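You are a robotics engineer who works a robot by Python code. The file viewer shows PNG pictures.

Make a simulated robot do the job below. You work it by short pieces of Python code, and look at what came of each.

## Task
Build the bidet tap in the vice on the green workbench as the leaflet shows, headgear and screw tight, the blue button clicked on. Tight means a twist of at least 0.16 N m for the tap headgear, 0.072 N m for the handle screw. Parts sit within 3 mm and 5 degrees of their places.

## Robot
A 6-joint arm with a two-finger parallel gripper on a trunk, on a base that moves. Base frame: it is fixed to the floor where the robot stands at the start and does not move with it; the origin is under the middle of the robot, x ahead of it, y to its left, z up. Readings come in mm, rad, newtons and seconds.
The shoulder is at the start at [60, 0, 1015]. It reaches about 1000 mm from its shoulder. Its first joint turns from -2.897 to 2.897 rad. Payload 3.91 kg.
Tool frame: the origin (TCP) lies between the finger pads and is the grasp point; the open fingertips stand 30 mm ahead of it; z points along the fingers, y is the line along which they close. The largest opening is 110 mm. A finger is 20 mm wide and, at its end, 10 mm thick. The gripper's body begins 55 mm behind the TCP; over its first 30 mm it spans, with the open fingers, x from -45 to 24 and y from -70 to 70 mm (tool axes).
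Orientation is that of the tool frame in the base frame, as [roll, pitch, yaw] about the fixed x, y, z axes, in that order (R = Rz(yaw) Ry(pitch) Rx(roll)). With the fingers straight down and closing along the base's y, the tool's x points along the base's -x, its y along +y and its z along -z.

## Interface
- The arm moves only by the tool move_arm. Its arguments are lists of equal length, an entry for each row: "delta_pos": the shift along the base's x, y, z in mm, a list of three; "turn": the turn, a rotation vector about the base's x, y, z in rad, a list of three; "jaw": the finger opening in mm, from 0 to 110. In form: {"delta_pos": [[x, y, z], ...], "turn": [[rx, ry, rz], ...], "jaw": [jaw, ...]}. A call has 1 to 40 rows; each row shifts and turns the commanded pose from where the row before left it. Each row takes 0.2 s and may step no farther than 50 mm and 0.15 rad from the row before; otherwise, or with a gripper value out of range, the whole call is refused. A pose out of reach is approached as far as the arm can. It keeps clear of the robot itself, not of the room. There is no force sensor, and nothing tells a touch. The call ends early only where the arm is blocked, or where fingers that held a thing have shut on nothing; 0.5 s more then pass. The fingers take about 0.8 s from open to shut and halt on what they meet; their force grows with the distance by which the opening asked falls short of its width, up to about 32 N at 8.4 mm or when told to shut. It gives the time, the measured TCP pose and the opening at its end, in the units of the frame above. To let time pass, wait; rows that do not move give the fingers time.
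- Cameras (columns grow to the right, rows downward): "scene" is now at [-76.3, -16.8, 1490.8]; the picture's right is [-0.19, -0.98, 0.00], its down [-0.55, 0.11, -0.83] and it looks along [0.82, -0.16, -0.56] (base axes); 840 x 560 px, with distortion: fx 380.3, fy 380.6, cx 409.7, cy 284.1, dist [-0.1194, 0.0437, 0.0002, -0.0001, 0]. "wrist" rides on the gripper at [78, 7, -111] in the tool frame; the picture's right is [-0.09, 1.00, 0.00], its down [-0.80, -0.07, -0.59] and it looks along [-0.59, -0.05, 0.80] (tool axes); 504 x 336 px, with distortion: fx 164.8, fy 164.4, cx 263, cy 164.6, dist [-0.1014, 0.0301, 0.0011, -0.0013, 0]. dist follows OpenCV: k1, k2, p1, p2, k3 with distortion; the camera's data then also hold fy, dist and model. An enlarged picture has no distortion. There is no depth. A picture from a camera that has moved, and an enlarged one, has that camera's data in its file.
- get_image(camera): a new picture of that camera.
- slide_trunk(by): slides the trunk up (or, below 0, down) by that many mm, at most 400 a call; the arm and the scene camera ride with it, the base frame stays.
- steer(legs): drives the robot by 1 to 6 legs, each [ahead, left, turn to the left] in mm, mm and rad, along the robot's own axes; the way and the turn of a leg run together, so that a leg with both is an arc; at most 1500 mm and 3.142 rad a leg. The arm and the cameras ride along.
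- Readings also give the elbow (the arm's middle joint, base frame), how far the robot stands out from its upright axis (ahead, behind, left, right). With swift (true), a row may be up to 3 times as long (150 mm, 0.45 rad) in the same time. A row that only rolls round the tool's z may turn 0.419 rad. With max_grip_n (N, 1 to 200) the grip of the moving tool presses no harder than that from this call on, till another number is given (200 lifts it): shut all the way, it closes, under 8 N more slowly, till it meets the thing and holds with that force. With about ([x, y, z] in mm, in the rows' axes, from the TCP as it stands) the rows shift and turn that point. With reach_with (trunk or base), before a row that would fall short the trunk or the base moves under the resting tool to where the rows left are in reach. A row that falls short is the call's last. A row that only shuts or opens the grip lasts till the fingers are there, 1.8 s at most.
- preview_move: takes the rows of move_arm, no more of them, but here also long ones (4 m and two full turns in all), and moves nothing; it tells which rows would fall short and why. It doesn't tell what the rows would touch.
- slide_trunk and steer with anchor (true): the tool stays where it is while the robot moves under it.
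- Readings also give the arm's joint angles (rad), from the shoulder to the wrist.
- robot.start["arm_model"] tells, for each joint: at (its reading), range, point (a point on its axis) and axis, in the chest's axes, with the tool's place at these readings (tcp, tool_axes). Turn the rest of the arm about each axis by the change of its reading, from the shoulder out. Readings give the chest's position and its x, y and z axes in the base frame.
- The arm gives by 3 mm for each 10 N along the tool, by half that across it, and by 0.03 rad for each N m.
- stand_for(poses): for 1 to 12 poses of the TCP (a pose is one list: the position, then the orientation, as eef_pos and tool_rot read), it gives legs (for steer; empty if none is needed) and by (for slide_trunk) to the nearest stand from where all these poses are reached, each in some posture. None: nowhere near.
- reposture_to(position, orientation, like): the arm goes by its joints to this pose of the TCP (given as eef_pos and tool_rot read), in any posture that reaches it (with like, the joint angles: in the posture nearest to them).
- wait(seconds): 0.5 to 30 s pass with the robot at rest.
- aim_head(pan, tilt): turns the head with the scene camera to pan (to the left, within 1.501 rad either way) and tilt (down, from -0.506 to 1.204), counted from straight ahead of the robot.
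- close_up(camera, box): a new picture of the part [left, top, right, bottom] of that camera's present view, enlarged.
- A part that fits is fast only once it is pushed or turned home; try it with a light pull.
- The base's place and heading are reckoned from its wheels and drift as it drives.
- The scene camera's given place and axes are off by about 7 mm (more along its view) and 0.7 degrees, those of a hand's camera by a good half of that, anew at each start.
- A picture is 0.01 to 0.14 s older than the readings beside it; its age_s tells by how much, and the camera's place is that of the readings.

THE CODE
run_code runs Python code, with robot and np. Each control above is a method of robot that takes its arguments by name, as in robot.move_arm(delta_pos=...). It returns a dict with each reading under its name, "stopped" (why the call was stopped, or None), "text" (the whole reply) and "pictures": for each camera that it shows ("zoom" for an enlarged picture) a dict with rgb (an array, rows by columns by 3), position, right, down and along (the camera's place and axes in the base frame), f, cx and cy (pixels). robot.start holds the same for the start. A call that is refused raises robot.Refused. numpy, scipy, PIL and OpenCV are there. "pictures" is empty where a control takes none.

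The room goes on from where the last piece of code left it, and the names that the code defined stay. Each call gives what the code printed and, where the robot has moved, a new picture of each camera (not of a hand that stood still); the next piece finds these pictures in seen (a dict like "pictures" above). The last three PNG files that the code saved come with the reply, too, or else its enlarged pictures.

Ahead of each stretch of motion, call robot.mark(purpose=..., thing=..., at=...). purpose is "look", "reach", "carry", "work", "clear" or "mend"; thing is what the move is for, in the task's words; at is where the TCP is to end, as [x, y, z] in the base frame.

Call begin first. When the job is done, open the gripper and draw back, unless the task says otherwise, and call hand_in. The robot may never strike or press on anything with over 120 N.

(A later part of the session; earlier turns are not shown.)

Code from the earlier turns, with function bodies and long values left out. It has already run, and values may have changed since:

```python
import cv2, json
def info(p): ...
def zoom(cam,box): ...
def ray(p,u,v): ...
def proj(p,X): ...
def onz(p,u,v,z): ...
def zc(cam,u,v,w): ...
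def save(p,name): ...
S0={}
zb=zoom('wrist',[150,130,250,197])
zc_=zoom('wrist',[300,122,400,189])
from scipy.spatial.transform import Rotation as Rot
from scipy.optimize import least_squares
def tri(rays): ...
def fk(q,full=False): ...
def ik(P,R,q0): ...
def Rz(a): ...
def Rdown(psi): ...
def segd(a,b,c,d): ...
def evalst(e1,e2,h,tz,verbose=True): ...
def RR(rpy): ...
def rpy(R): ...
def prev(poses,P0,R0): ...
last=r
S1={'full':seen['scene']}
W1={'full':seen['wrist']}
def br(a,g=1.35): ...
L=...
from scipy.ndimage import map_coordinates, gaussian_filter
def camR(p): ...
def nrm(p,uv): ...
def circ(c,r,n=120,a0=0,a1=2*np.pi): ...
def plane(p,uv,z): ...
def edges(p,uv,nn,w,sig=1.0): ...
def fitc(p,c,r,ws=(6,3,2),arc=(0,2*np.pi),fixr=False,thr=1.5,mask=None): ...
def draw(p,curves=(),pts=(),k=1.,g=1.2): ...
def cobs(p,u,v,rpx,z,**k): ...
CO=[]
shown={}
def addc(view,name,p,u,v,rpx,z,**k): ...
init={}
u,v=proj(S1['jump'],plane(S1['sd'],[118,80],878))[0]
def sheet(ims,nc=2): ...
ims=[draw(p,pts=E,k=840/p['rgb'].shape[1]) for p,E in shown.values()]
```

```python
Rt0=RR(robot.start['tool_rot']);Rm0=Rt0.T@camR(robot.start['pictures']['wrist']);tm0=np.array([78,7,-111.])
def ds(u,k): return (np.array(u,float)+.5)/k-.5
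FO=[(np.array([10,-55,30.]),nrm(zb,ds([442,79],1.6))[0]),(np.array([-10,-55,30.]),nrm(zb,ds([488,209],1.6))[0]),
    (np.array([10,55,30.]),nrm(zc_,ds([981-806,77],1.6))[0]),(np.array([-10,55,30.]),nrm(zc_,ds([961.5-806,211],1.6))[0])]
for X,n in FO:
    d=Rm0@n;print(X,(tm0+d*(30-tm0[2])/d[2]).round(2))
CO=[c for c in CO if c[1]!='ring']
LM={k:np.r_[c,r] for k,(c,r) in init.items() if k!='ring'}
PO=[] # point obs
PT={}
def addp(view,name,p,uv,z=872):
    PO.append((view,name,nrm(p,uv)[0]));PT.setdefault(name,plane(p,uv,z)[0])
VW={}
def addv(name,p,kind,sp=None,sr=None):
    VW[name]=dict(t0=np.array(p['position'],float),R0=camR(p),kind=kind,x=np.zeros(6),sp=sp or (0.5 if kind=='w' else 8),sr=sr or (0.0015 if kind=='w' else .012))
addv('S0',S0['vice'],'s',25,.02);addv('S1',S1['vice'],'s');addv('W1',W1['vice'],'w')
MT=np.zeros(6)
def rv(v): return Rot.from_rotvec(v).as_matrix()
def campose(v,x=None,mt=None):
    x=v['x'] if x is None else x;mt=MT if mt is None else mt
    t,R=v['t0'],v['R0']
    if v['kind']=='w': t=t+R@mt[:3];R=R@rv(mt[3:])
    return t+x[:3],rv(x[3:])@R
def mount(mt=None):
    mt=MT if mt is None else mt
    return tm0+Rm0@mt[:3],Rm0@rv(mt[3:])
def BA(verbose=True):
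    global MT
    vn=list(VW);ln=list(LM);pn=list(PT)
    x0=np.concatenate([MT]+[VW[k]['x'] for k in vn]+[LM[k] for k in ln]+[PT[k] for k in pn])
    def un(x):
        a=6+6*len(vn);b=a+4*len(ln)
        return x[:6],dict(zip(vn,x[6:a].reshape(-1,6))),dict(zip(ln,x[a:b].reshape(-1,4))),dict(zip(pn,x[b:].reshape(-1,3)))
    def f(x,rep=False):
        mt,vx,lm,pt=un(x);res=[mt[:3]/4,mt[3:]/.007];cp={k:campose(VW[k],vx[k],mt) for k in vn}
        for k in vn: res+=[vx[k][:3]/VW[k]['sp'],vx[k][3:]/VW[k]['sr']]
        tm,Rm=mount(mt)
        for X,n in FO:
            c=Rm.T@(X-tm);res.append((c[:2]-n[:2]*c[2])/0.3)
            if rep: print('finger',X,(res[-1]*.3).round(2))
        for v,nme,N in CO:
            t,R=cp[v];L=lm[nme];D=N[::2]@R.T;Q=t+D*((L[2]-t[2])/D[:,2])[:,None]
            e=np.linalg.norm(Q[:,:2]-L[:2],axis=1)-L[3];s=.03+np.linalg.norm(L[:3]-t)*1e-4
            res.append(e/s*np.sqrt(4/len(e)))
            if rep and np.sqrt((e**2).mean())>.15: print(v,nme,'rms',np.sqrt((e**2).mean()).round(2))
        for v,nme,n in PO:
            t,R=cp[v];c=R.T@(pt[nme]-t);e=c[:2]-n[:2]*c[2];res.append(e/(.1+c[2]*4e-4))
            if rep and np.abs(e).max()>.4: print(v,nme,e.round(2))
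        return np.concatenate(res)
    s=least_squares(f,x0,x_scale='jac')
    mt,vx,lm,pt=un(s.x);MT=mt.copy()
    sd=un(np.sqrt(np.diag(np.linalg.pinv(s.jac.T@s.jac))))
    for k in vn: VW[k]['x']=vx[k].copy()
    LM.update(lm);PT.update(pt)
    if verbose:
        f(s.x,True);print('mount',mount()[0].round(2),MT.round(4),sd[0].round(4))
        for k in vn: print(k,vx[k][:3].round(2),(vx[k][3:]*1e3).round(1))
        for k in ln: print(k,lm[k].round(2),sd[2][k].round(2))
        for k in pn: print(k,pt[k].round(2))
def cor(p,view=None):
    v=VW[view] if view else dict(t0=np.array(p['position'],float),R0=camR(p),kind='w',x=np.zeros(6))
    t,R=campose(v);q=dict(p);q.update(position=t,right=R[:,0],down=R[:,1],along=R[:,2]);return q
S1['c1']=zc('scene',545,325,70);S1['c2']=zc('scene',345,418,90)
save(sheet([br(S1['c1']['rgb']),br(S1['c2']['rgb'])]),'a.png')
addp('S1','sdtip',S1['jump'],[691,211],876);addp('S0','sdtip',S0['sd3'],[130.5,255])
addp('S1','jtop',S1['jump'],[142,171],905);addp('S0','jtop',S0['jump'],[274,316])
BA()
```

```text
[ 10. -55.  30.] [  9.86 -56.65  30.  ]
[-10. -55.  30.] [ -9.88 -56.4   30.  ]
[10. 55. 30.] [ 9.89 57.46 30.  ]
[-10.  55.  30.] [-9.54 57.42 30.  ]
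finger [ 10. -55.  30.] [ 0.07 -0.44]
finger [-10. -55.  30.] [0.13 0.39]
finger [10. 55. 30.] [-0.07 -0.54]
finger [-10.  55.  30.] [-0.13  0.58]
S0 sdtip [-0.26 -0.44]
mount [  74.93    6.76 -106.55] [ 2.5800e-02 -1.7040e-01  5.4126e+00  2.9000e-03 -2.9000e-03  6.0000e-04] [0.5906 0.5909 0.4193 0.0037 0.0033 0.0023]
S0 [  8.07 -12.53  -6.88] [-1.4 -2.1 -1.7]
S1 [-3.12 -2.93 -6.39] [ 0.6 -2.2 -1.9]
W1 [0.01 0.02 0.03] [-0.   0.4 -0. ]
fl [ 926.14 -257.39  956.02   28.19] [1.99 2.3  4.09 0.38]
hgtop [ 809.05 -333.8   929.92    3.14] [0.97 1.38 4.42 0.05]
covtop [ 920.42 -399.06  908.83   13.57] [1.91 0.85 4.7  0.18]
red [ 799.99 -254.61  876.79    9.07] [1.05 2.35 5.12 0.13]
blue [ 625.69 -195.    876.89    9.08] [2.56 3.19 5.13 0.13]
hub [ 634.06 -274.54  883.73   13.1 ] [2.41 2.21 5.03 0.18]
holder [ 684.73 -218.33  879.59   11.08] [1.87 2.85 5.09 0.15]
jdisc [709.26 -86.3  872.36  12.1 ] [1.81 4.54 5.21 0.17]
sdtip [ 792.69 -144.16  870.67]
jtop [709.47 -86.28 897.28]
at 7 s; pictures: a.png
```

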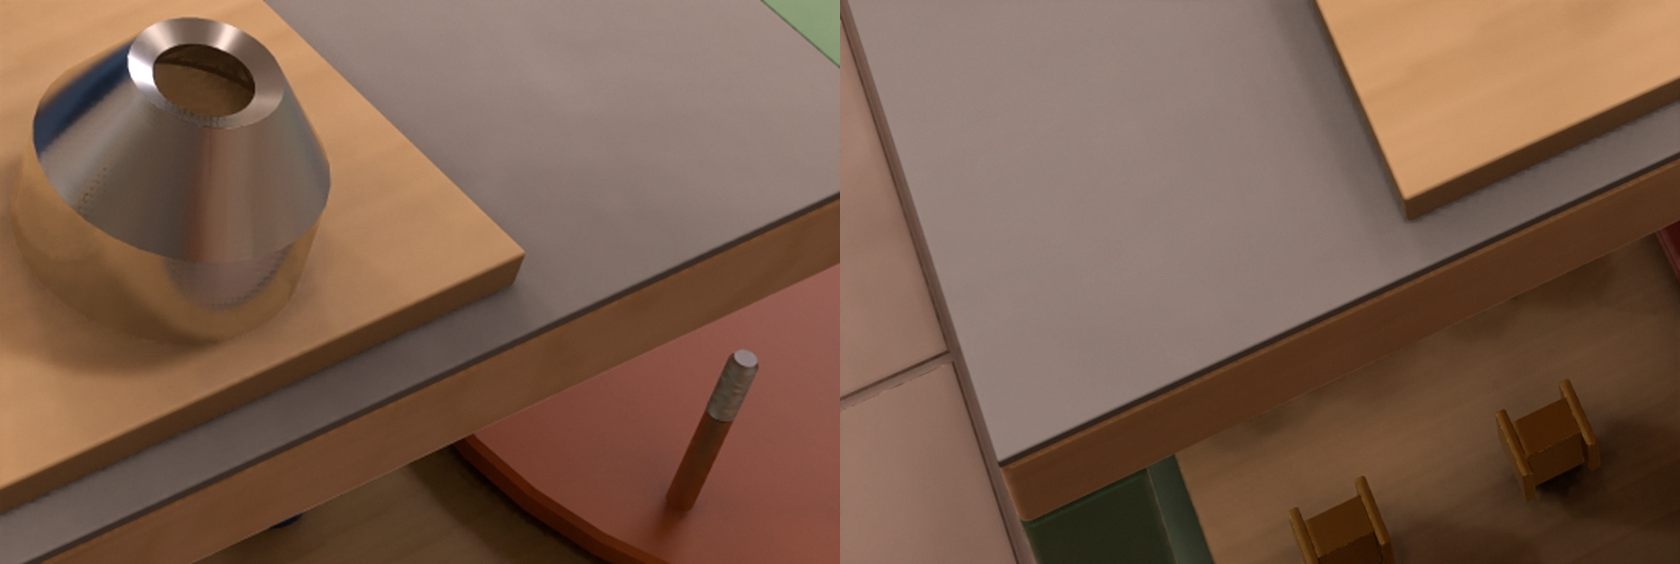

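```python
FO=[(np.array([np.sign(X[0])*9.45,X[1],X[2]]),n) for X,n in FO]
addp('S1','bc1',S1['c1'],[524.5,254.5]);addp('S0','bc1',S0['head'],[680,97]);addp('W1','bc1',W1['cover'],ds([191,961-498],1.5))
addp('S1','bc2',S1['c2'],[1405.5-840,200.5]);addp('S0','bc2',S0['all'],[640,555])
BA()
def warp(p,O,ex,ey,xr,yr,k,g=1.3,grid=None):
    xs=np.arange(xr[0]*k,xr[1]*k)/k;ys=-np.arange(-yr[1]*k,-yr[0]*k)/k
    X=np.array(O)+xs[None,:,None]*np.array(ex)+ys[:,None,None]*np.array(ey)
    c=(X-p['position'])@camR(p);u=c[...,0]/c[...,2]*p['f']+p['cx'];v=c[...,1]/c[...,2]*p['f']+p['cy']
    im=cv2.remap(br(p['rgb'],g),u.astype(np.float32),v.astype(np.float32),cv2.INTER_CUBIC)
    if grid:
        ov=im.copy()
        for x in np.arange(np.ceil(xr[0]/grid)*grid,xr[1],grid):
            a=int(round((x-xr[0])*k));cv2.line(ov,(a,0),(a,im.shape[0]),(0,255,255) if x else (255,0,255),1)
        for y in np.arange(np.ceil(yr[0]/grid)*grid,yr[1],grid):
            a=int(round((yr[1]-y)*k));cv2.line(ov,(0,a),(im.shape[1],a),(0,255,255),1)
        im=cv2.addWeighted(ov,.3,im,.7,0)
        for x in np.arange(np.ceil(xr[0]/grid)*grid,xr[1],grid): cv2.putText(im,f'{x:.0f}',(int((x-xr[0])*k)+2,im.shape[0]-4),0,.38,(255,255,255),1,cv2.LINE_AA)
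        for y in np.arange(np.ceil(yr[0]/grid)*grid,yr[1],grid): cv2.putText(im,f'{y:.0f}',(2,int((yr[1]-y)*k)-2),0,.38,(255,255,255),1,cv2.LINE_AA)
    return im
EZ=np.array([0,0,1.])
def side(p,c,xr,zr,k=10,grid=5,g=1.3):
    d=np.array(c[:2])-p['position'][:2];d/=np.linalg.norm(d)
    return warp(p,[c[0],c[1],0],[d[1],-d[0],0],EZ,xr,zr,k,g,grid)
def top(p,c,h,k=10,grid=5,a=0,g=1.3):
    return warp(p,c[:3],Rz(a)[:,0],Rz(a)[:,1],(-h,h),(-h,h),k,g,grid)
save(np.hstack([side(cor(S0['head'],'S0'),LM['hgtop'],(-25,25),(850,940)),side(cor(S0['head'],'S0'),LM['covtop'],(-32,32),(850,940)),side(cor(S0['jump'],'S0'),LM['jdisc'],(-18,18),(850,940))]),'a.png')
save(np.hstack([side(cor(S0['handle'],'S0'),LM[n],(-w,w),(855,900),12) for n,w in (('hub',35),('holder',16),('blue',16))]),'b.png')
save(np.hstack([side(cor(S1['vice'],'S1'),LM['fl'],(-32,32),(924,988),12),top(cor(W1['vice'],'W1'),LM['fl'],32,12)]),'c.png')
```

```text
finger [  9.45 -55.    30.  ] [0.16 0.03]
finger [ -9.45 -55.    30.  ] [-0.11 -0.06]
finger [ 9.45 55.   30.  ] [-0.07 -0.07]
finger [-9.45 55.   30.  ] [0.02 0.1 ]
S0 sdtip [-0.26 -0.44]
mount [  74.6     6.81 -106.47] [ 1.0090e-01  4.7500e-02  5.6667e+00  4.4000e-03 -3.3000e-03  5.0000e-04] [0.5842 0.5696 0.4191 0.0035 0.0033 0.0023]
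S0 [  8.13 -12.24  -6.92] [-1.3 -1.9 -2.1]
S1 [-3.38 -2.67 -6.75] [ 0.7 -2.3 -2.4]
W1 [0.01 0.02 0.03] [-0.1  0.3  0. ]
fl [ 926.05 -257.42  955.79   28.19] [1.98 2.3  4.09 0.38]
hgtop [ 808.92 -333.77  929.7     3.14] [0.96 1.37 4.41 0.05]
covtop [ 920.25 -399.08  908.6    13.57] [1.89 0.84 4.7  0.18]
red [ 799.92 -254.58  876.56    9.07] [1.04 2.34 5.12 0.13]
blue [ 625.66 -194.91  876.68    9.08] [2.56 3.19 5.13 0.13]
hub [ 633.98 -274.46  883.52   13.1 ] [2.41 2.21 5.03 0.18]
holder [ 684.68 -218.26  879.38   11.08] [1.86 2.85 5.09 0.15]
jdisc [709.29 -86.24 872.12  12.1 ] [1.81 4.54 5.21 0.17]
sdtip [ 792.68 -144.12  870.43]
jtop [709.5  -86.22 897.04]
bc1 [ 965.82 -449.45  864.38]
bc2 [ 543.13 -315.92  864.56]
at 7 s; pictures: a.png, b.png, c.png
```

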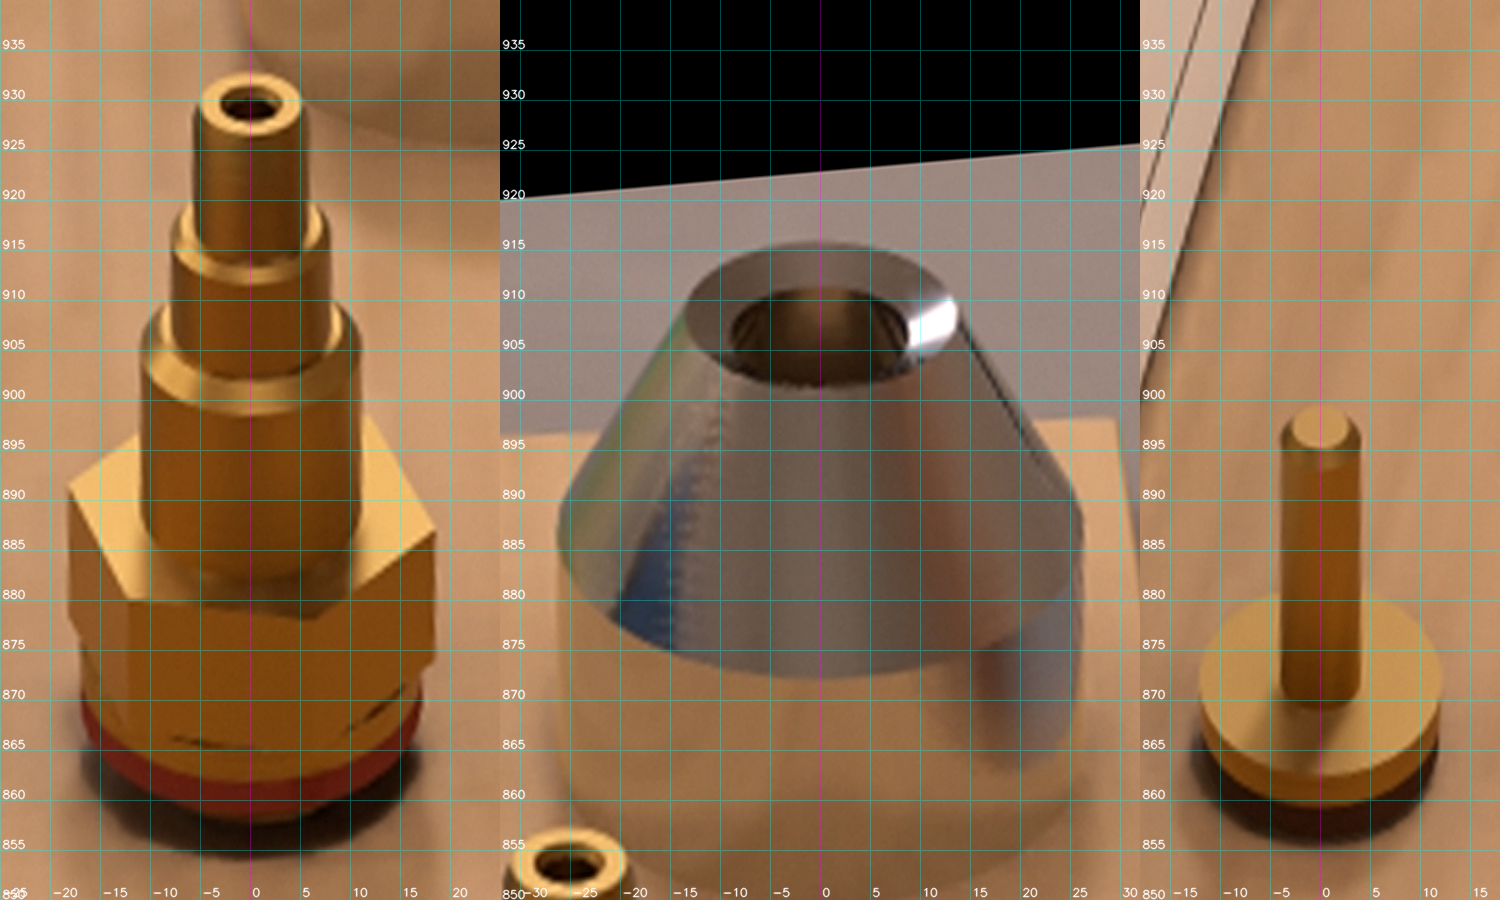

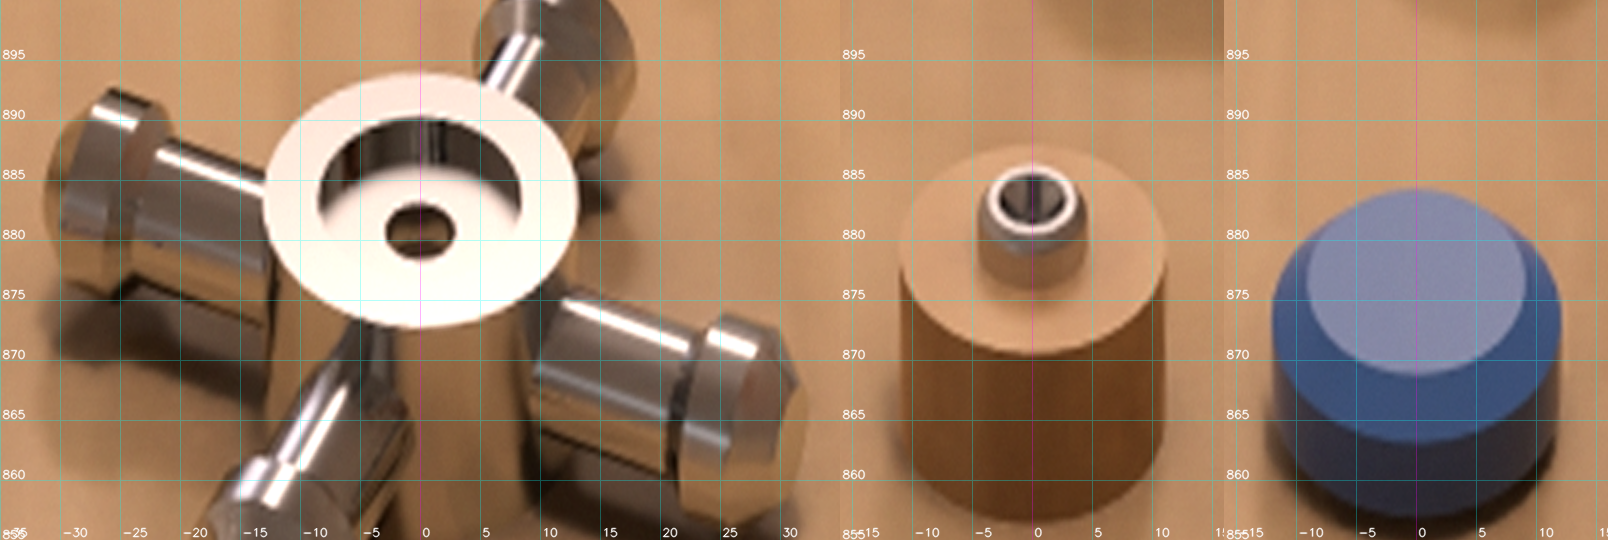

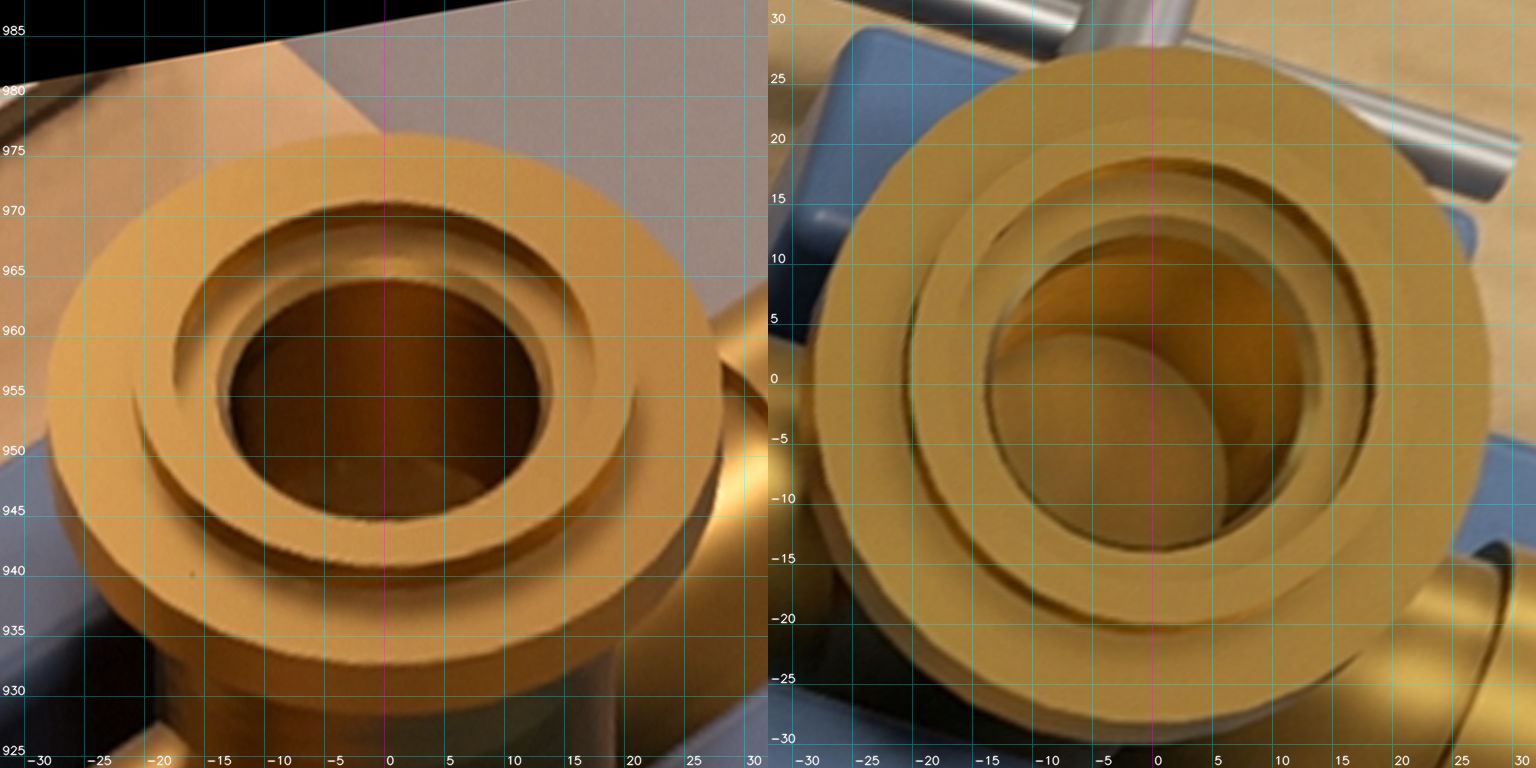

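```python
def toolpose(p,view=None):
    q=cor(p,view);tm,Rm=mount();R=camR(q)@Rm.T;return q['position']-R@tm,R
Pc,_=toolpose(W1['full']);Rc=Rdown(np.pi-0.323);Jc=110.
print(Pc,Rot.from_matrix(_@Rc.T).as_rotvec())
LOG=[]
def send(Ps,Rs,Js,preview=False,**k):
    global Pc,Rc,Jc,last
    dp=[];tr=[];P,R=Pc,Rc
    for p_,r_ in zip(Ps,Rs):
        dp.append((p_-P).tolist());tr.append(Rot.from_matrix(r_@R.T).as_rotvec().tolist());P,R=p_,r_
    if preview: return robot.preview_move(delta_pos=dp,turn=tr,jaw=[float(j) for j in Js])['text']
    last=robot.move_arm(delta_pos=dp,turn=tr,jaw=[float(j) for j in Js],**k)
    Pc,Rc,Jc=np.array(P,float),R,float(Js[-1])
    e=Rot.from_matrix(RR(last['tool_rot'])@Rc.T).as_rotvec()
    LOG.append((Pc.copy(),Rc.copy(),{k:v for k,v in last.items() if k!='pictures'}))
    print(f"t={last['time_s']} rows={len(dp)} stop={last['stopped']} cmd={Pc.round(2)} eef-cmd={(np.array(last['eef_pos'])-Pc).round(1)} rot_err={(e*1e3).round(0)} gap={last['finger_gap']} q={last['joint angles']} trunk={last['trunk travel left (down, up)']}")
    return last
def path(ctrl,R=None,jaw=None,v=45,w=0.14,nmin=2,rot_end=1.0):
    """Bezier from the present pose through control points; eased."""
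    C=np.array([Pc]+[np.array(c,float) for c in ctrl]);R=Rc if R is None else R
    t=np.linspace(0,1,400)[:,None,None];Q=np.repeat(C[None],400,0)
    while Q.shape[1]>1: Q=Q[:,:-1]*(1-t)+Q[:,1:]*t
    Q=Q[:,0];s=np.r_[0,np.cumsum(np.linalg.norm(np.diff(Q,axis=0),axis=1))];Ls=s[-1]
    rvv=R if np.ndim(R)==1 else Rot.from_matrix(R@Rc.T).as_rotvec()
    n=nmin
    while True:
        i=np.arange(n)+.5;ramp=min(2.5,n/2);d=np.minimum(1,np.minimum(i,n-i)/ramp);d/=d.sum()
        if d.max()*Ls<=v and d.max()*np.linalg.norm(rvv)/rot_end<=w: break
        n+=1
    u=np.cumsum(d);u[-1]=1
    Ps=[np.array([np.interp(a*Ls,s,Q[:,k]) for k in range(3)]) if Ls>1e-6 else C[-1] for a in u]
    Rs=[rv(np.array(rvv)*min(1,a/rot_end))@Rc for a in u]
    return Ps,Rs,[Jc if jaw is None else jaw]*n
def go(ctrl,R=None,jaw=None,v=45,w=0.14,nmin=2,rot_end=1.0,**k):
    return send(*path(ctrl,R,jaw,v,w,nmin,rot_end),**k)
def jaw(j,**k): return send([Pc],[Rc],[j],**k)
def mark(p,t,at): robot.mark(purpose=p,thing=t,at=[round(float(a),1) for a in at])
BA0=np.arctan2(*(PT['bc1']-PT['bc2'])[1::-1]);print('board angle',BA0)
PSI=BA0-np.pi/2
T=np.r_[LM['jdisc'][:2],955]
mark('reach','tap jumper (washer with stem)',T-[0,0,38])
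go([np.r_[T[:2]+[15,-35],1080],T],Rdown(PSI),jaw=36);
print(last['pictures'].keys())
```

```text
[ 872.53923418 -451.05471606 1148.86264294] [-0.00248249  0.00022132 -0.00255291]
board angle -0.30599097273727993
t=11.5 rows=14 stop=None cmd=[709.29 -86.24 955.  ] eef-cmd=[-1.2 -1.6 -0.3] rot_err=[ 0.  2. -1.] gap=35.9 q=[-1.728, 0.998, 0.0, 0.796, 0.002, 1.346, 0.14] trunk=[-430.0, 110.0]
dict_keys([])
at 12 s; pictures: scene, wrist
```

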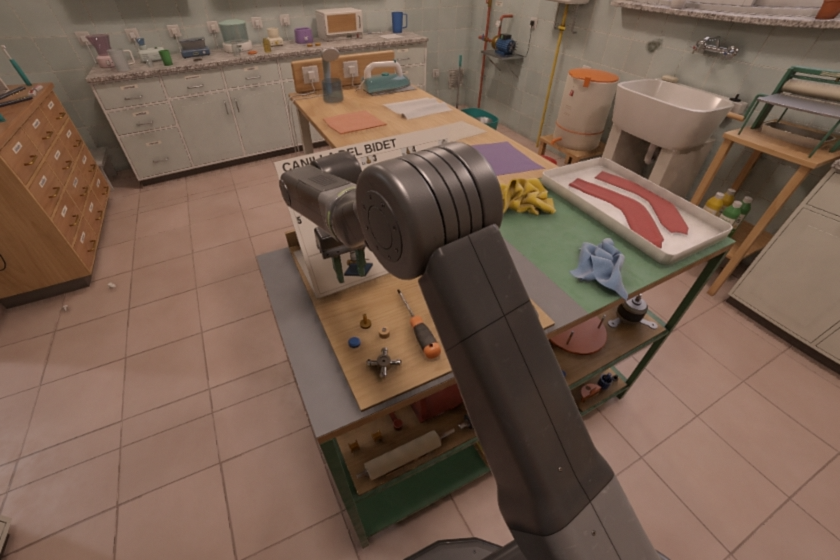

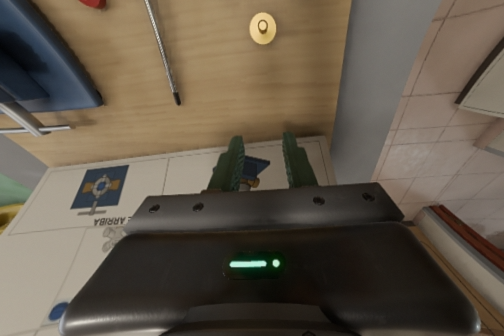

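```python
def zat(cam,X,w,view=None):
    full=seen[cam] if cam in seen else robot.get_image(camera=cam)['pictures'][cam]
    q=cor(full,view if cam=='scene' else None) if (cam=='wrist' or view) else full
    u,v=proj(q,X)[0];H,W_=full['rgb'].shape[:2]
    u=np.clip(u,w/2,W_-w/2);v=np.clip(v,w/3,H-w/3)
    return zc(cam,u,v,w)
W2={'full':seen['wrist']};S2={'full':seen['scene']}
print(info(S2['full']));print(info(W2['full']));print(toolpose(W2['full'])[0]-Pc)
W2['jump']=zc('wrist',263,30,84);W2['tip']=zc('wrist',170,90,84);W2['fing']=zc('wrist',264,152,84);W2['wide']=zoom('wrist',[60,0,360,200])
S2['sd']=zc('scene',385,330,150);S2['jump']=zc('scene',370,330,66)
save(sheet([draw(W2[k],k=1.5) for k in('jump','tip','fing','wide')]),'a.png');save(sheet([br(S2['sd']['rgb']),br(S2['jump']['rgb'])]),'b.png')
```

```text
{'position': [376.6, -604.6, 1475.6], 'right': [0.7157, -0.6984, 0.0018], 'down': [-0.4766, -0.4901, -0.7298], 'along': [0.5106, 0.5215, -0.6836], 'f': 380.3, 'cx': 409.7, 'cy': 284.1, 'fy': 380.6, 'dist': [-0.1194, 0.0437, 0.0002, -0.0001, 0.0], 'model': 'radial', 'age_s': 0.032, 'rgb': (560, 840, 3)}
{'position': [678.0, -159.1, 1066.9], 'right': [-0.923, 0.3846, 0.0027], 'down': [0.3109, 0.7418, 0.5941], 'along': [0.2265, 0.5492, -0.8044], 'f': 164.8, 'cx': 263.0, 'cy': 164.6, 'fy': 164.4, 'dist': [-0.1014, 0.0301, 0.0011, -0.0013, 0.0], 'model': 'radial', 'age_s': 0.031, 'rgb': (336, 504, 3)}
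[-1.16324041 -0.65196125  0.84744921]
at 12 s; pictures: a.png, b.png
```

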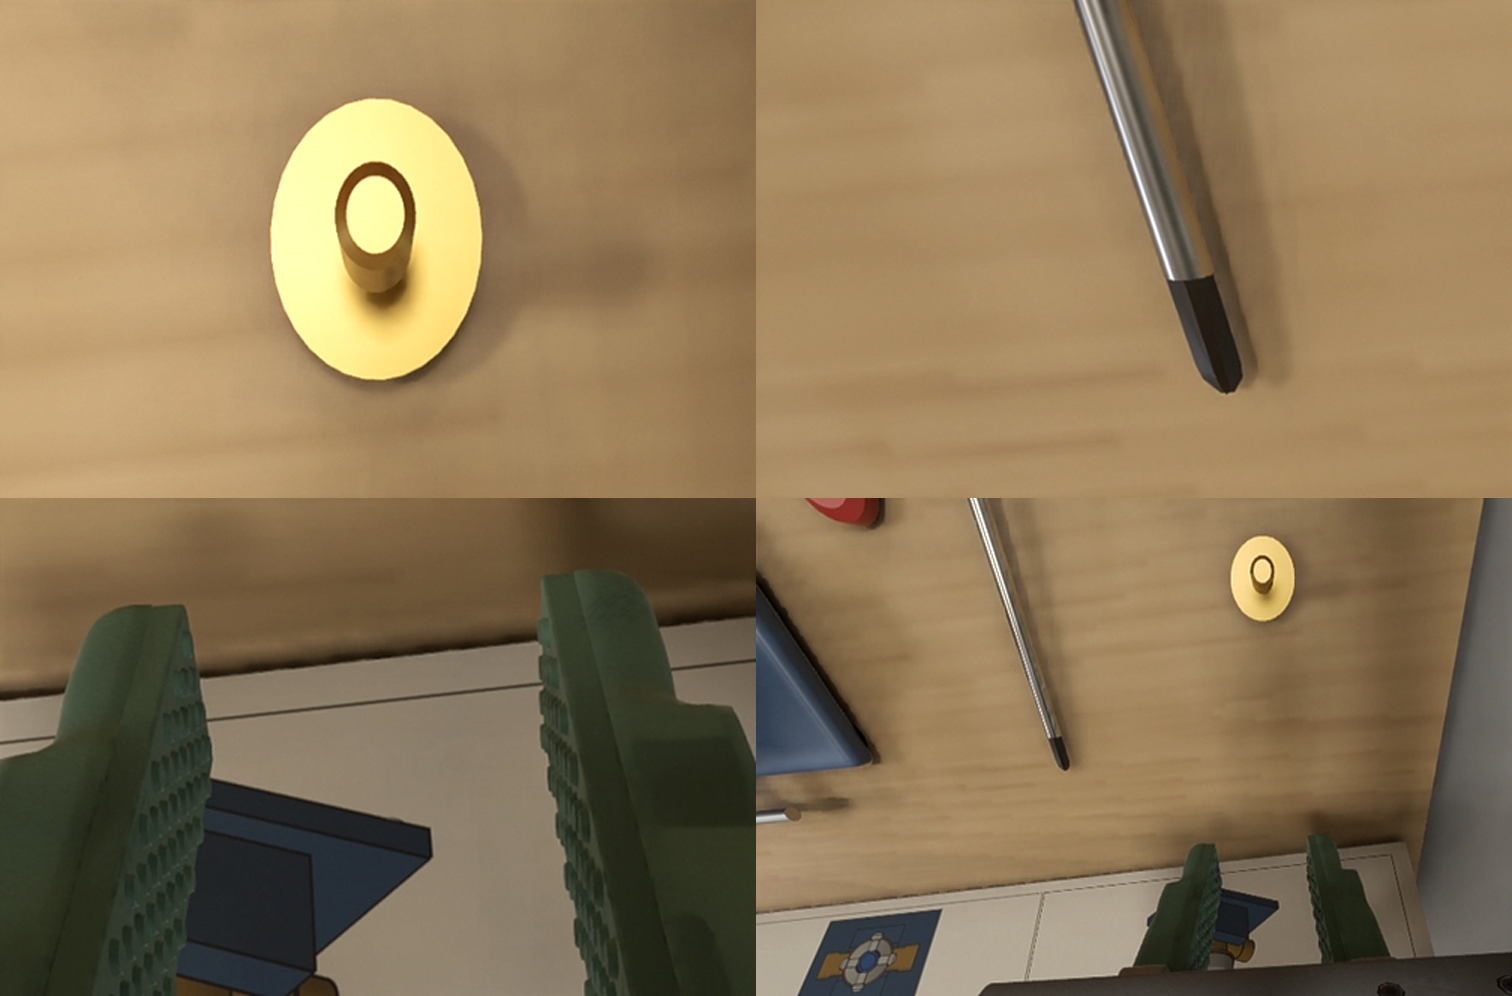

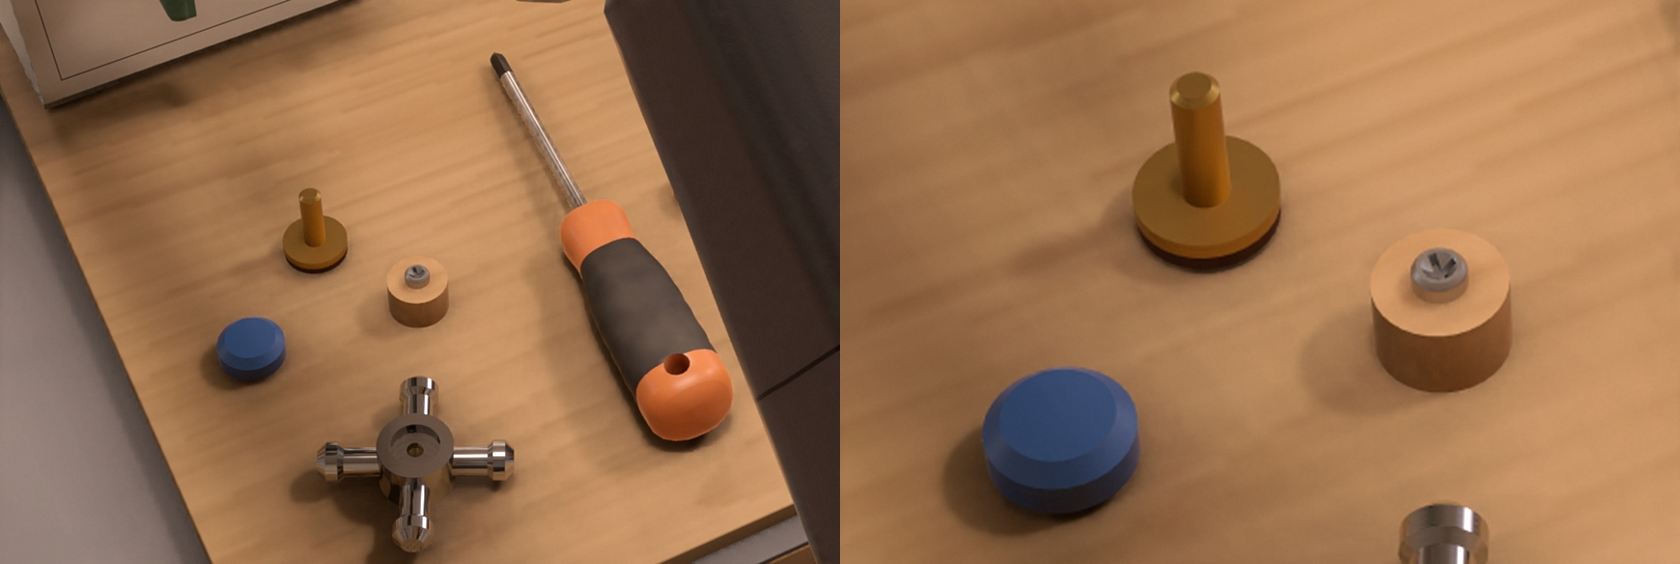

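```python
shown={}
def addk(view,name,p,ws=(10,4,2),c=None,**k):
    L=LM[name] if c is None else c
    c,r,e=fitc(cor(p,view),L[:3],L[3],ws=ws,**k);CO.append((view,name,nrm(p,e)));shown.setdefault(id(p),(p,[]))[1].append(e)
    print(view,name,(c-L[:3]).round(2),round(r,2),len(e));return c,r
def getc(p,u,v,z,r,**k):
    c=plane(p,[u,v],z)[0];return np.r_[c,r]
addk('S1','holder',S2['jump'],ws=(4,2));addk('S1','blue',S2['jump'],ws=(2,2),thr=.8)
LM['jd2']=getc(cor(S2['jump'],'S1'),1206-840,190,872.1,12.1);c,r=addk('S1','jd2',S2['jump'],ws=(4,2));LM['jd2']=np.r_[c,r]
addv('W2',W2['full'],'w',1.0);VW['W1']['sp']=1.0
addk('W2','jd2',W2['jump'],ws=(20,5,2))
addp('W2','sdtip',W2['tip'],ds([1229-756,392.5],1.5))
addp('W2','jt2',W2['jump'],ds([375.5,214.5],1.5),897);addp('S1','jt2',S2['jump'],[1195.5-840,84.5])
FO.append((np.array([9.45,-18,30.]),nrm(W2['fing'],ds([185,604.5-498],1.5))[0]));FO.append((np.array([9.45,18,30.]),nrm(W2['fing'],ds([541,575-498],1.5))[0]))
BA()
for P,R,l in LOG:
    q=np.array(l['joint angles']);print(Rz(-.323)@fk(q)[0]+[476.3,-723.5,1015]-P)
print(Rz(-.323)@fk(np.array(robot.start['joint angles']))[0]+[476.3,-723.5,1015]-toolpose(W1['full'])[0])
```

```text
S1 holder [ 0.68 -0.91  0.  ] 11.1 119
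S1 blue [-0.   -0.17  0.  ] 9.04 25
S1 jd2 [0.09 0.21 0.  ] 12.13 102
W2 jd2 [-2.36  0.93  0.  ] 12.23 120
finger [  9.45 -55.    30.  ] [ 0.14 -0.03]
finger [ -9.45 -55.    30.  ] [-0.15 -0.09]
finger [ 9.45 55.   30.  ] [0.02 0.02]
finger [-9.45 55.   30.  ] [0.07 0.2 ]
finger [  9.45 -18.    30.  ] [ 0.4  -0.12]
finger [ 9.45 18.   30.  ] [-0.39  0.06]
S1 holder rms 0.41
S1 holder rms 0.41
S0 sdtip [-0.11 -0.53]
mount [  74.51    6.41 -106.41] [-2.9460e-01  1.0580e-01  5.7916e+00  5.0000e-03 -1.0000e-03 -6.0000e-04] [0.4976 0.5368 0.4048 0.0034 0.0029 0.0019]
S0 [  6.02 -14.35  -5.86] [-0.2 -1.9  0.2]
S1 [-4.04 -3.81 -6.05] [ 1.5 -2.  -0.3]
W1 [-0.76  0.31  0.68] [-0.1  0.7  0. ]
W2 [ 0.82 -0.23 -0.58] [-0.  -0.2  0.3]
fl [ 924.75 -256.82  956.44   28.2 ] [1.33 0.92 1.46 0.14]
hgtop [ 807.74 -333.42  930.27    3.14] [0.99 0.8  1.57 0.03]
covtop [ 919.23 -398.49  909.1    13.57] [1.41 0.97 1.68 0.07]
red [ 798.52 -254.17  877.22    9.07] [0.95 0.84 1.76 0.06]
blue [ 624.06 -194.9   877.39    9.05] [0.92 1.06 1.79 0.05]
hub [ 632.56 -274.41  884.19   13.1 ] [0.89 0.94 1.77 0.07]
holder [ 683.76 -218.23  879.62   11.11] [0.84 0.95 1.77 0.06]
jdisc [707.48 -85.98 872.97  12.1 ] [0.97 1.32 1.82 0.07]
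jd2 [ 673.58 -172.    872.19   12.17] [0.86 0.94 1.67 0.07]
sdtip [ 791.03 -143.85  871.29]
jtop [707.7  -85.98 897.9 ]
bc1 [ 964.89 -448.72  864.79]
bc2 [ 541.75 -316.05  865.21]
jt2 [ 673.66 -172.08  897.53]
[-1.22162323 -2.74871007  2.30207895]
[-1.01097015  0.28337038  0.0469889 ]
at 12 s; pictures: none, as the robot has not moved
```

```python
MT=np.r_[MT[:6],np.zeros(6),0.5,9.45]
def campose(v,x=None,mt=None):
    x=v['x'] if x is None else x;mt=MT if mt is None else mt
    t,R=v['t0'],v['R0'];m=mt[:6] if v['kind']=='w' else mt[6:12]
    t=t+R@m[:3];R=R@rv(m[3:])
    return t+x[:3],rv(x[3:])@R
def mount(mt=None):
    mt=MT if mt is None else mt
    return tm0+Rm0@mt[:3],Rm0@rv(mt[3:6])
def addv(name,p,kind=None,sp=1.0,sr=0.001):
    kind=kind or ('w' if p['rgb'].shape[1]<600 else 's')
    VW[name]=dict(t0=np.array(p['position'],float),R0=camR(p),kind=kind,x=np.zeros(6),sp=sp,sr=sr)
def cor(p,view=None):
    v=VW[view] if view else dict(t0=np.array(p['position'],float),R0=camR(p),kind='w' if p['rgb'].shape[1]<600 else 's',x=np.zeros(6))
    t,R=campose(v);q=dict(p);q.update(position=t,right=R[:,0],down=R[:,1],along=R[:,2]);return q
RP={}
def BA(verbose=True,show=None):
    global MT
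    vn=list(VW);ln=[k for k in LM if any(c[1]==k for c in CO)];pn=list(PT);M=len(MT)
    x0=np.concatenate([MT]+[VW[k]['x'] for k in vn]+[LM[k] for k in ln]+[PT[k] for k in pn])
    def un(x):
        a=M+6*len(vn);b=a+4*len(ln)
        return x[:M],dict(zip(vn,x[M:a].reshape(-1,6))),dict(zip(ln,x[a:b].reshape(-1,4))),dict(zip(pn,x[b:].reshape(-1,3)))
    def f(x,rep=False):
        mt,vx,lm,pt=un(x);res=[mt[:3]/[2.5,2.5,5],mt[3:6]/.005,mt[6:9]/[4,4,8],mt[9:12]/.008,[(mt[12]-.5)/1,(mt[13]-9.5)/1]];cp={k:campose(VW[k],vx[k],mt) for k in vn}
        for k in vn: res+=[vx[k][:3]/VW[k]['sp'],vx[k][3:]/VW[k]['sr']]
        for k in RP:
            if k in lm: res.append([(lm[k][3]-RP[k])/.03])
        tm,Rm=mount(mt)
        for X,n in FO:
            X=np.array([np.sign(X[0])*mt[13],X[1]+np.sign(X[1])*mt[12],X[2]])
            c=Rm.T@(X-tm);res.append((c[:2]-n[:2]*c[2])/0.2)
            if rep and np.abs(res[-1]).max()>1.2: print('finger',X,(res[-1]*.2).round(2))
        for v,nme,N in CO:
            t,R=cp[v];L=lm[nme];D=N[::2]@R.T;Q=t+D*((L[2]-t[2])/D[:,2])[:,None]
            e=np.linalg.norm(Q[:,:2]-L[:2],axis=1)-L[3];s=.03+np.linalg.norm(L[:3]-t)*1e-4
            res.append(e/s*np.sqrt(4/len(e)))
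            if rep and np.sqrt((e**2).mean())>.15: print(v,nme,'rms',np.sqrt((e**2).mean()).round(2))
        for v,nme,n in PO:
            t,R=cp[v];c=R.T@(pt[nme]-t);e=c[:2]-n[:2]*c[2];res.append(e/(.1+c[2]*4e-4))
            if rep and np.abs(e).max()>.6: print(v,nme,e.round(2))
        return np.concatenate(res)
    s=least_squares(f,x0,x_scale='jac',max_nfev=8)
    mt,vx,lm,pt=un(s.x);MT=mt.copy()
    sd=un(np.sqrt(np.diag(np.linalg.pinv(s.jac.T@s.jac))))
    for k in vn: VW[k]['x']=vx[k].copy()
    LM.update(lm);PT.update(pt)
    if verbose:
        f(s.x,True);print('mount',mount()[0].round(2),MT.round(4),sd[0][:3].round(2))
        for k in vn:
            if show is None or k in show: print(k,vx[k][:3].round(2),(vx[k][3:]*1e3).round(1))
        for k in ln:
            if show is None or k in show: print(k,lm[k].round(2),sd[2][k].round(2))
        for k in pn:
            if show is None or k in show: print(k,pt[k].round(2))
def rv(v): return cv2.Rodrigues(np.array(v,float))[0]
np.set_printoptions(suppress=True,linewidth=170)
for k in('S1','W1','W2'): VW[k].update(sp=1.0,sr=.001)
VW['S0'].update(sp=np.array([20,20,1.5]),sr=np.array([.002,.002,.02]))
CO=CO[:-4]+[CO[-1]];PO=PO[:-1]
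addv('S2',S2['full']);VW['S2']['x']=VW['S1']['x'].copy()
addk('S2','holder',S2['jump']);addk('S2','jd2',S2['jump']);addp('S2','jt2',S2['jump'],[1195.5-840,84.5]);addk('S2','hub',S2['sd'],ws=(4,2,2))
BA()
print(toolpose(W2['full'],'W2')[0]-Pc, Rot.from_matrix(toolpose(W2['full'],'W2')[1]@Rc.T).as_rotvec())
```

```text
S2 holder [-0.43  0.51  0.  ] 11.1 119
S2 jd2 [-0.8   0.84  0.  ] 12.13 101
S2 hub [0.09 0.24 0.  ] 13.1 109
mount [  75.72    6.77 -107.96] [-0.0358  0.0368  3.8087  0.0028 -0.0026  0.0002 -0.3498  6.1706 -0.4506  0.0016  0.0015 -0.0002  0.6616  9.5572] [0.4  0.47 0.7 ]
S0 [ 11.62 -14.64  -0.17] [-0.4 -0.1  0.5]
S1 [ 0.22  0.34 -0.5 ] [-0.1  0.2  0. ]
W1 [-0.32  0.08  0.16] [-0.1  0.3  0.2]
W2 [0.53 0.12 0.11] [ 0.1 -0.2 -0. ]
S2 [-0.46 -0.51  0.3 ] [ 0.1 -0.1 -0. ]
fl [ 924.86 -257.18  957.89   28.16] [1.32 0.87 1.59 0.13]
hgtop [ 807.95 -333.63  931.92    3.14] [0.97 0.77 1.68 0.03]
covtop [ 919.24 -398.71  910.81   13.55] [1.37 0.92 1.79 0.07]
red [ 798.79 -254.56  878.83    9.06] [0.94 0.82 1.87 0.06]
blue [ 624.62 -195.22  879.02    9.07] [0.89 0.99 1.89 0.06]
hub [ 633.07 -274.64  885.88   13.09] [0.85 0.86 1.86 0.07]
holder [ 683.62 -218.47  881.68   11.07] [0.81 0.9  1.87 0.06]
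jdisc [707.99 -86.55 874.39  12.08] [0.9  1.28 1.92 0.07]
jd2 [ 672.85 -172.31  874.69   12.15] [0.84 0.92 1.78 0.07]
sdtip [ 790.97 -144.35  872.8 ]
jtop [708.21 -86.52 899.28]
bc1 [ 964.91 -449.    866.56]
bc2 [ 542.35 -316.21  866.99]
jt2 [ 672.89 -172.42  900.08]
[-0.61443246 -0.51970842  0.96933506] [ 0.00016863  0.00176007 -0.00235328]
at 12 s; pictures: none, as the robot has not moved
```

```python
OFF=np.array([-0.6,-0.5,1.0])
T=np.r_[LM['jd2'][:2],900-12+30]-OFF
mark('reach','tap jumper (washer with stem)',T)
go([np.r_[T[:2],958],T],jaw=26,v=30);
```

```text
t=13.4 rows=7 stop=None cmd=[ 673.45 -171.81  917.  ] eef-cmd=[-1.5 -2.  -0.7] rot_err=[-2.  0. -1.] gap=25.8 q=[-1.765, 0.846, 0.0, 1.218, 0.002, 1.077, 0.176] trunk=[-430.0, 110.0]
at 13 s; pictures: scene, wrist
```

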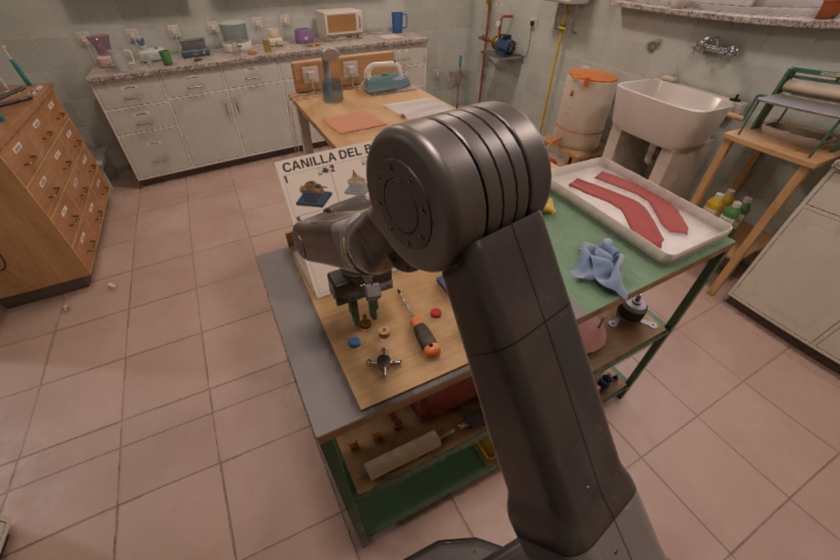

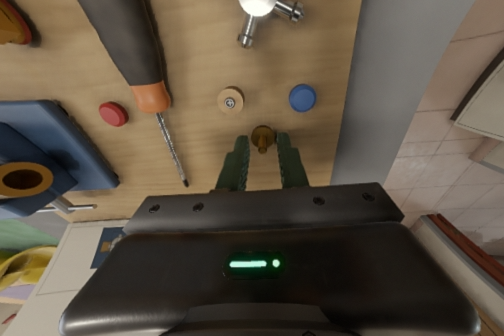

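```python
shown={}
W3={'full':seen['wrist']};addv('W3',W3['full'])
W3['jump']=zc('wrist',263,145,84);W3['holder']=zc('wrist',231,100,84);W3['blue']=zc('wrist',302,97,84);W3['red']=zc('wrist',133,105,90);W3['tip']=zc('wrist',180,168,84);W3['sd']=zoom('wrist',[40,0,240,133]);W3['hub']=zc('wrist',266,28,84)
addk('W3','jd2',W3['jump']);addk('W3','holder',W3['holder']);addk('W3','blue',W3['blue'],ws=(6,3,2),thr=.8);addk('W3','red',W3['red'],ws=(6,3,2),thr=.8)
save(sheet([draw(p,pts=E,k=1.5) for p,E in shown.values()]),'a.png')
S3={'jump':zc('scene',368,322,60)}
save(sheet([draw(W3['tip'],k=1.5),draw(W3['sd'],k=1.5),draw(W3['hub'],k=1.5),draw(S3['jump'],k=.9)]),'b.png')
```

```text
W3 jd2 [ 0.67 -1.01  0.  ] 12.71 63
W3 holder [ 0.91 -0.72  0.  ] 11.16 120
W3 blue [ 0.59 -0.49  0.  ] 9.11 120
W3 red [ 1.14 -1.39  0.  ] 9.07 110
at 13 s; pictures: a.png, b.png
```

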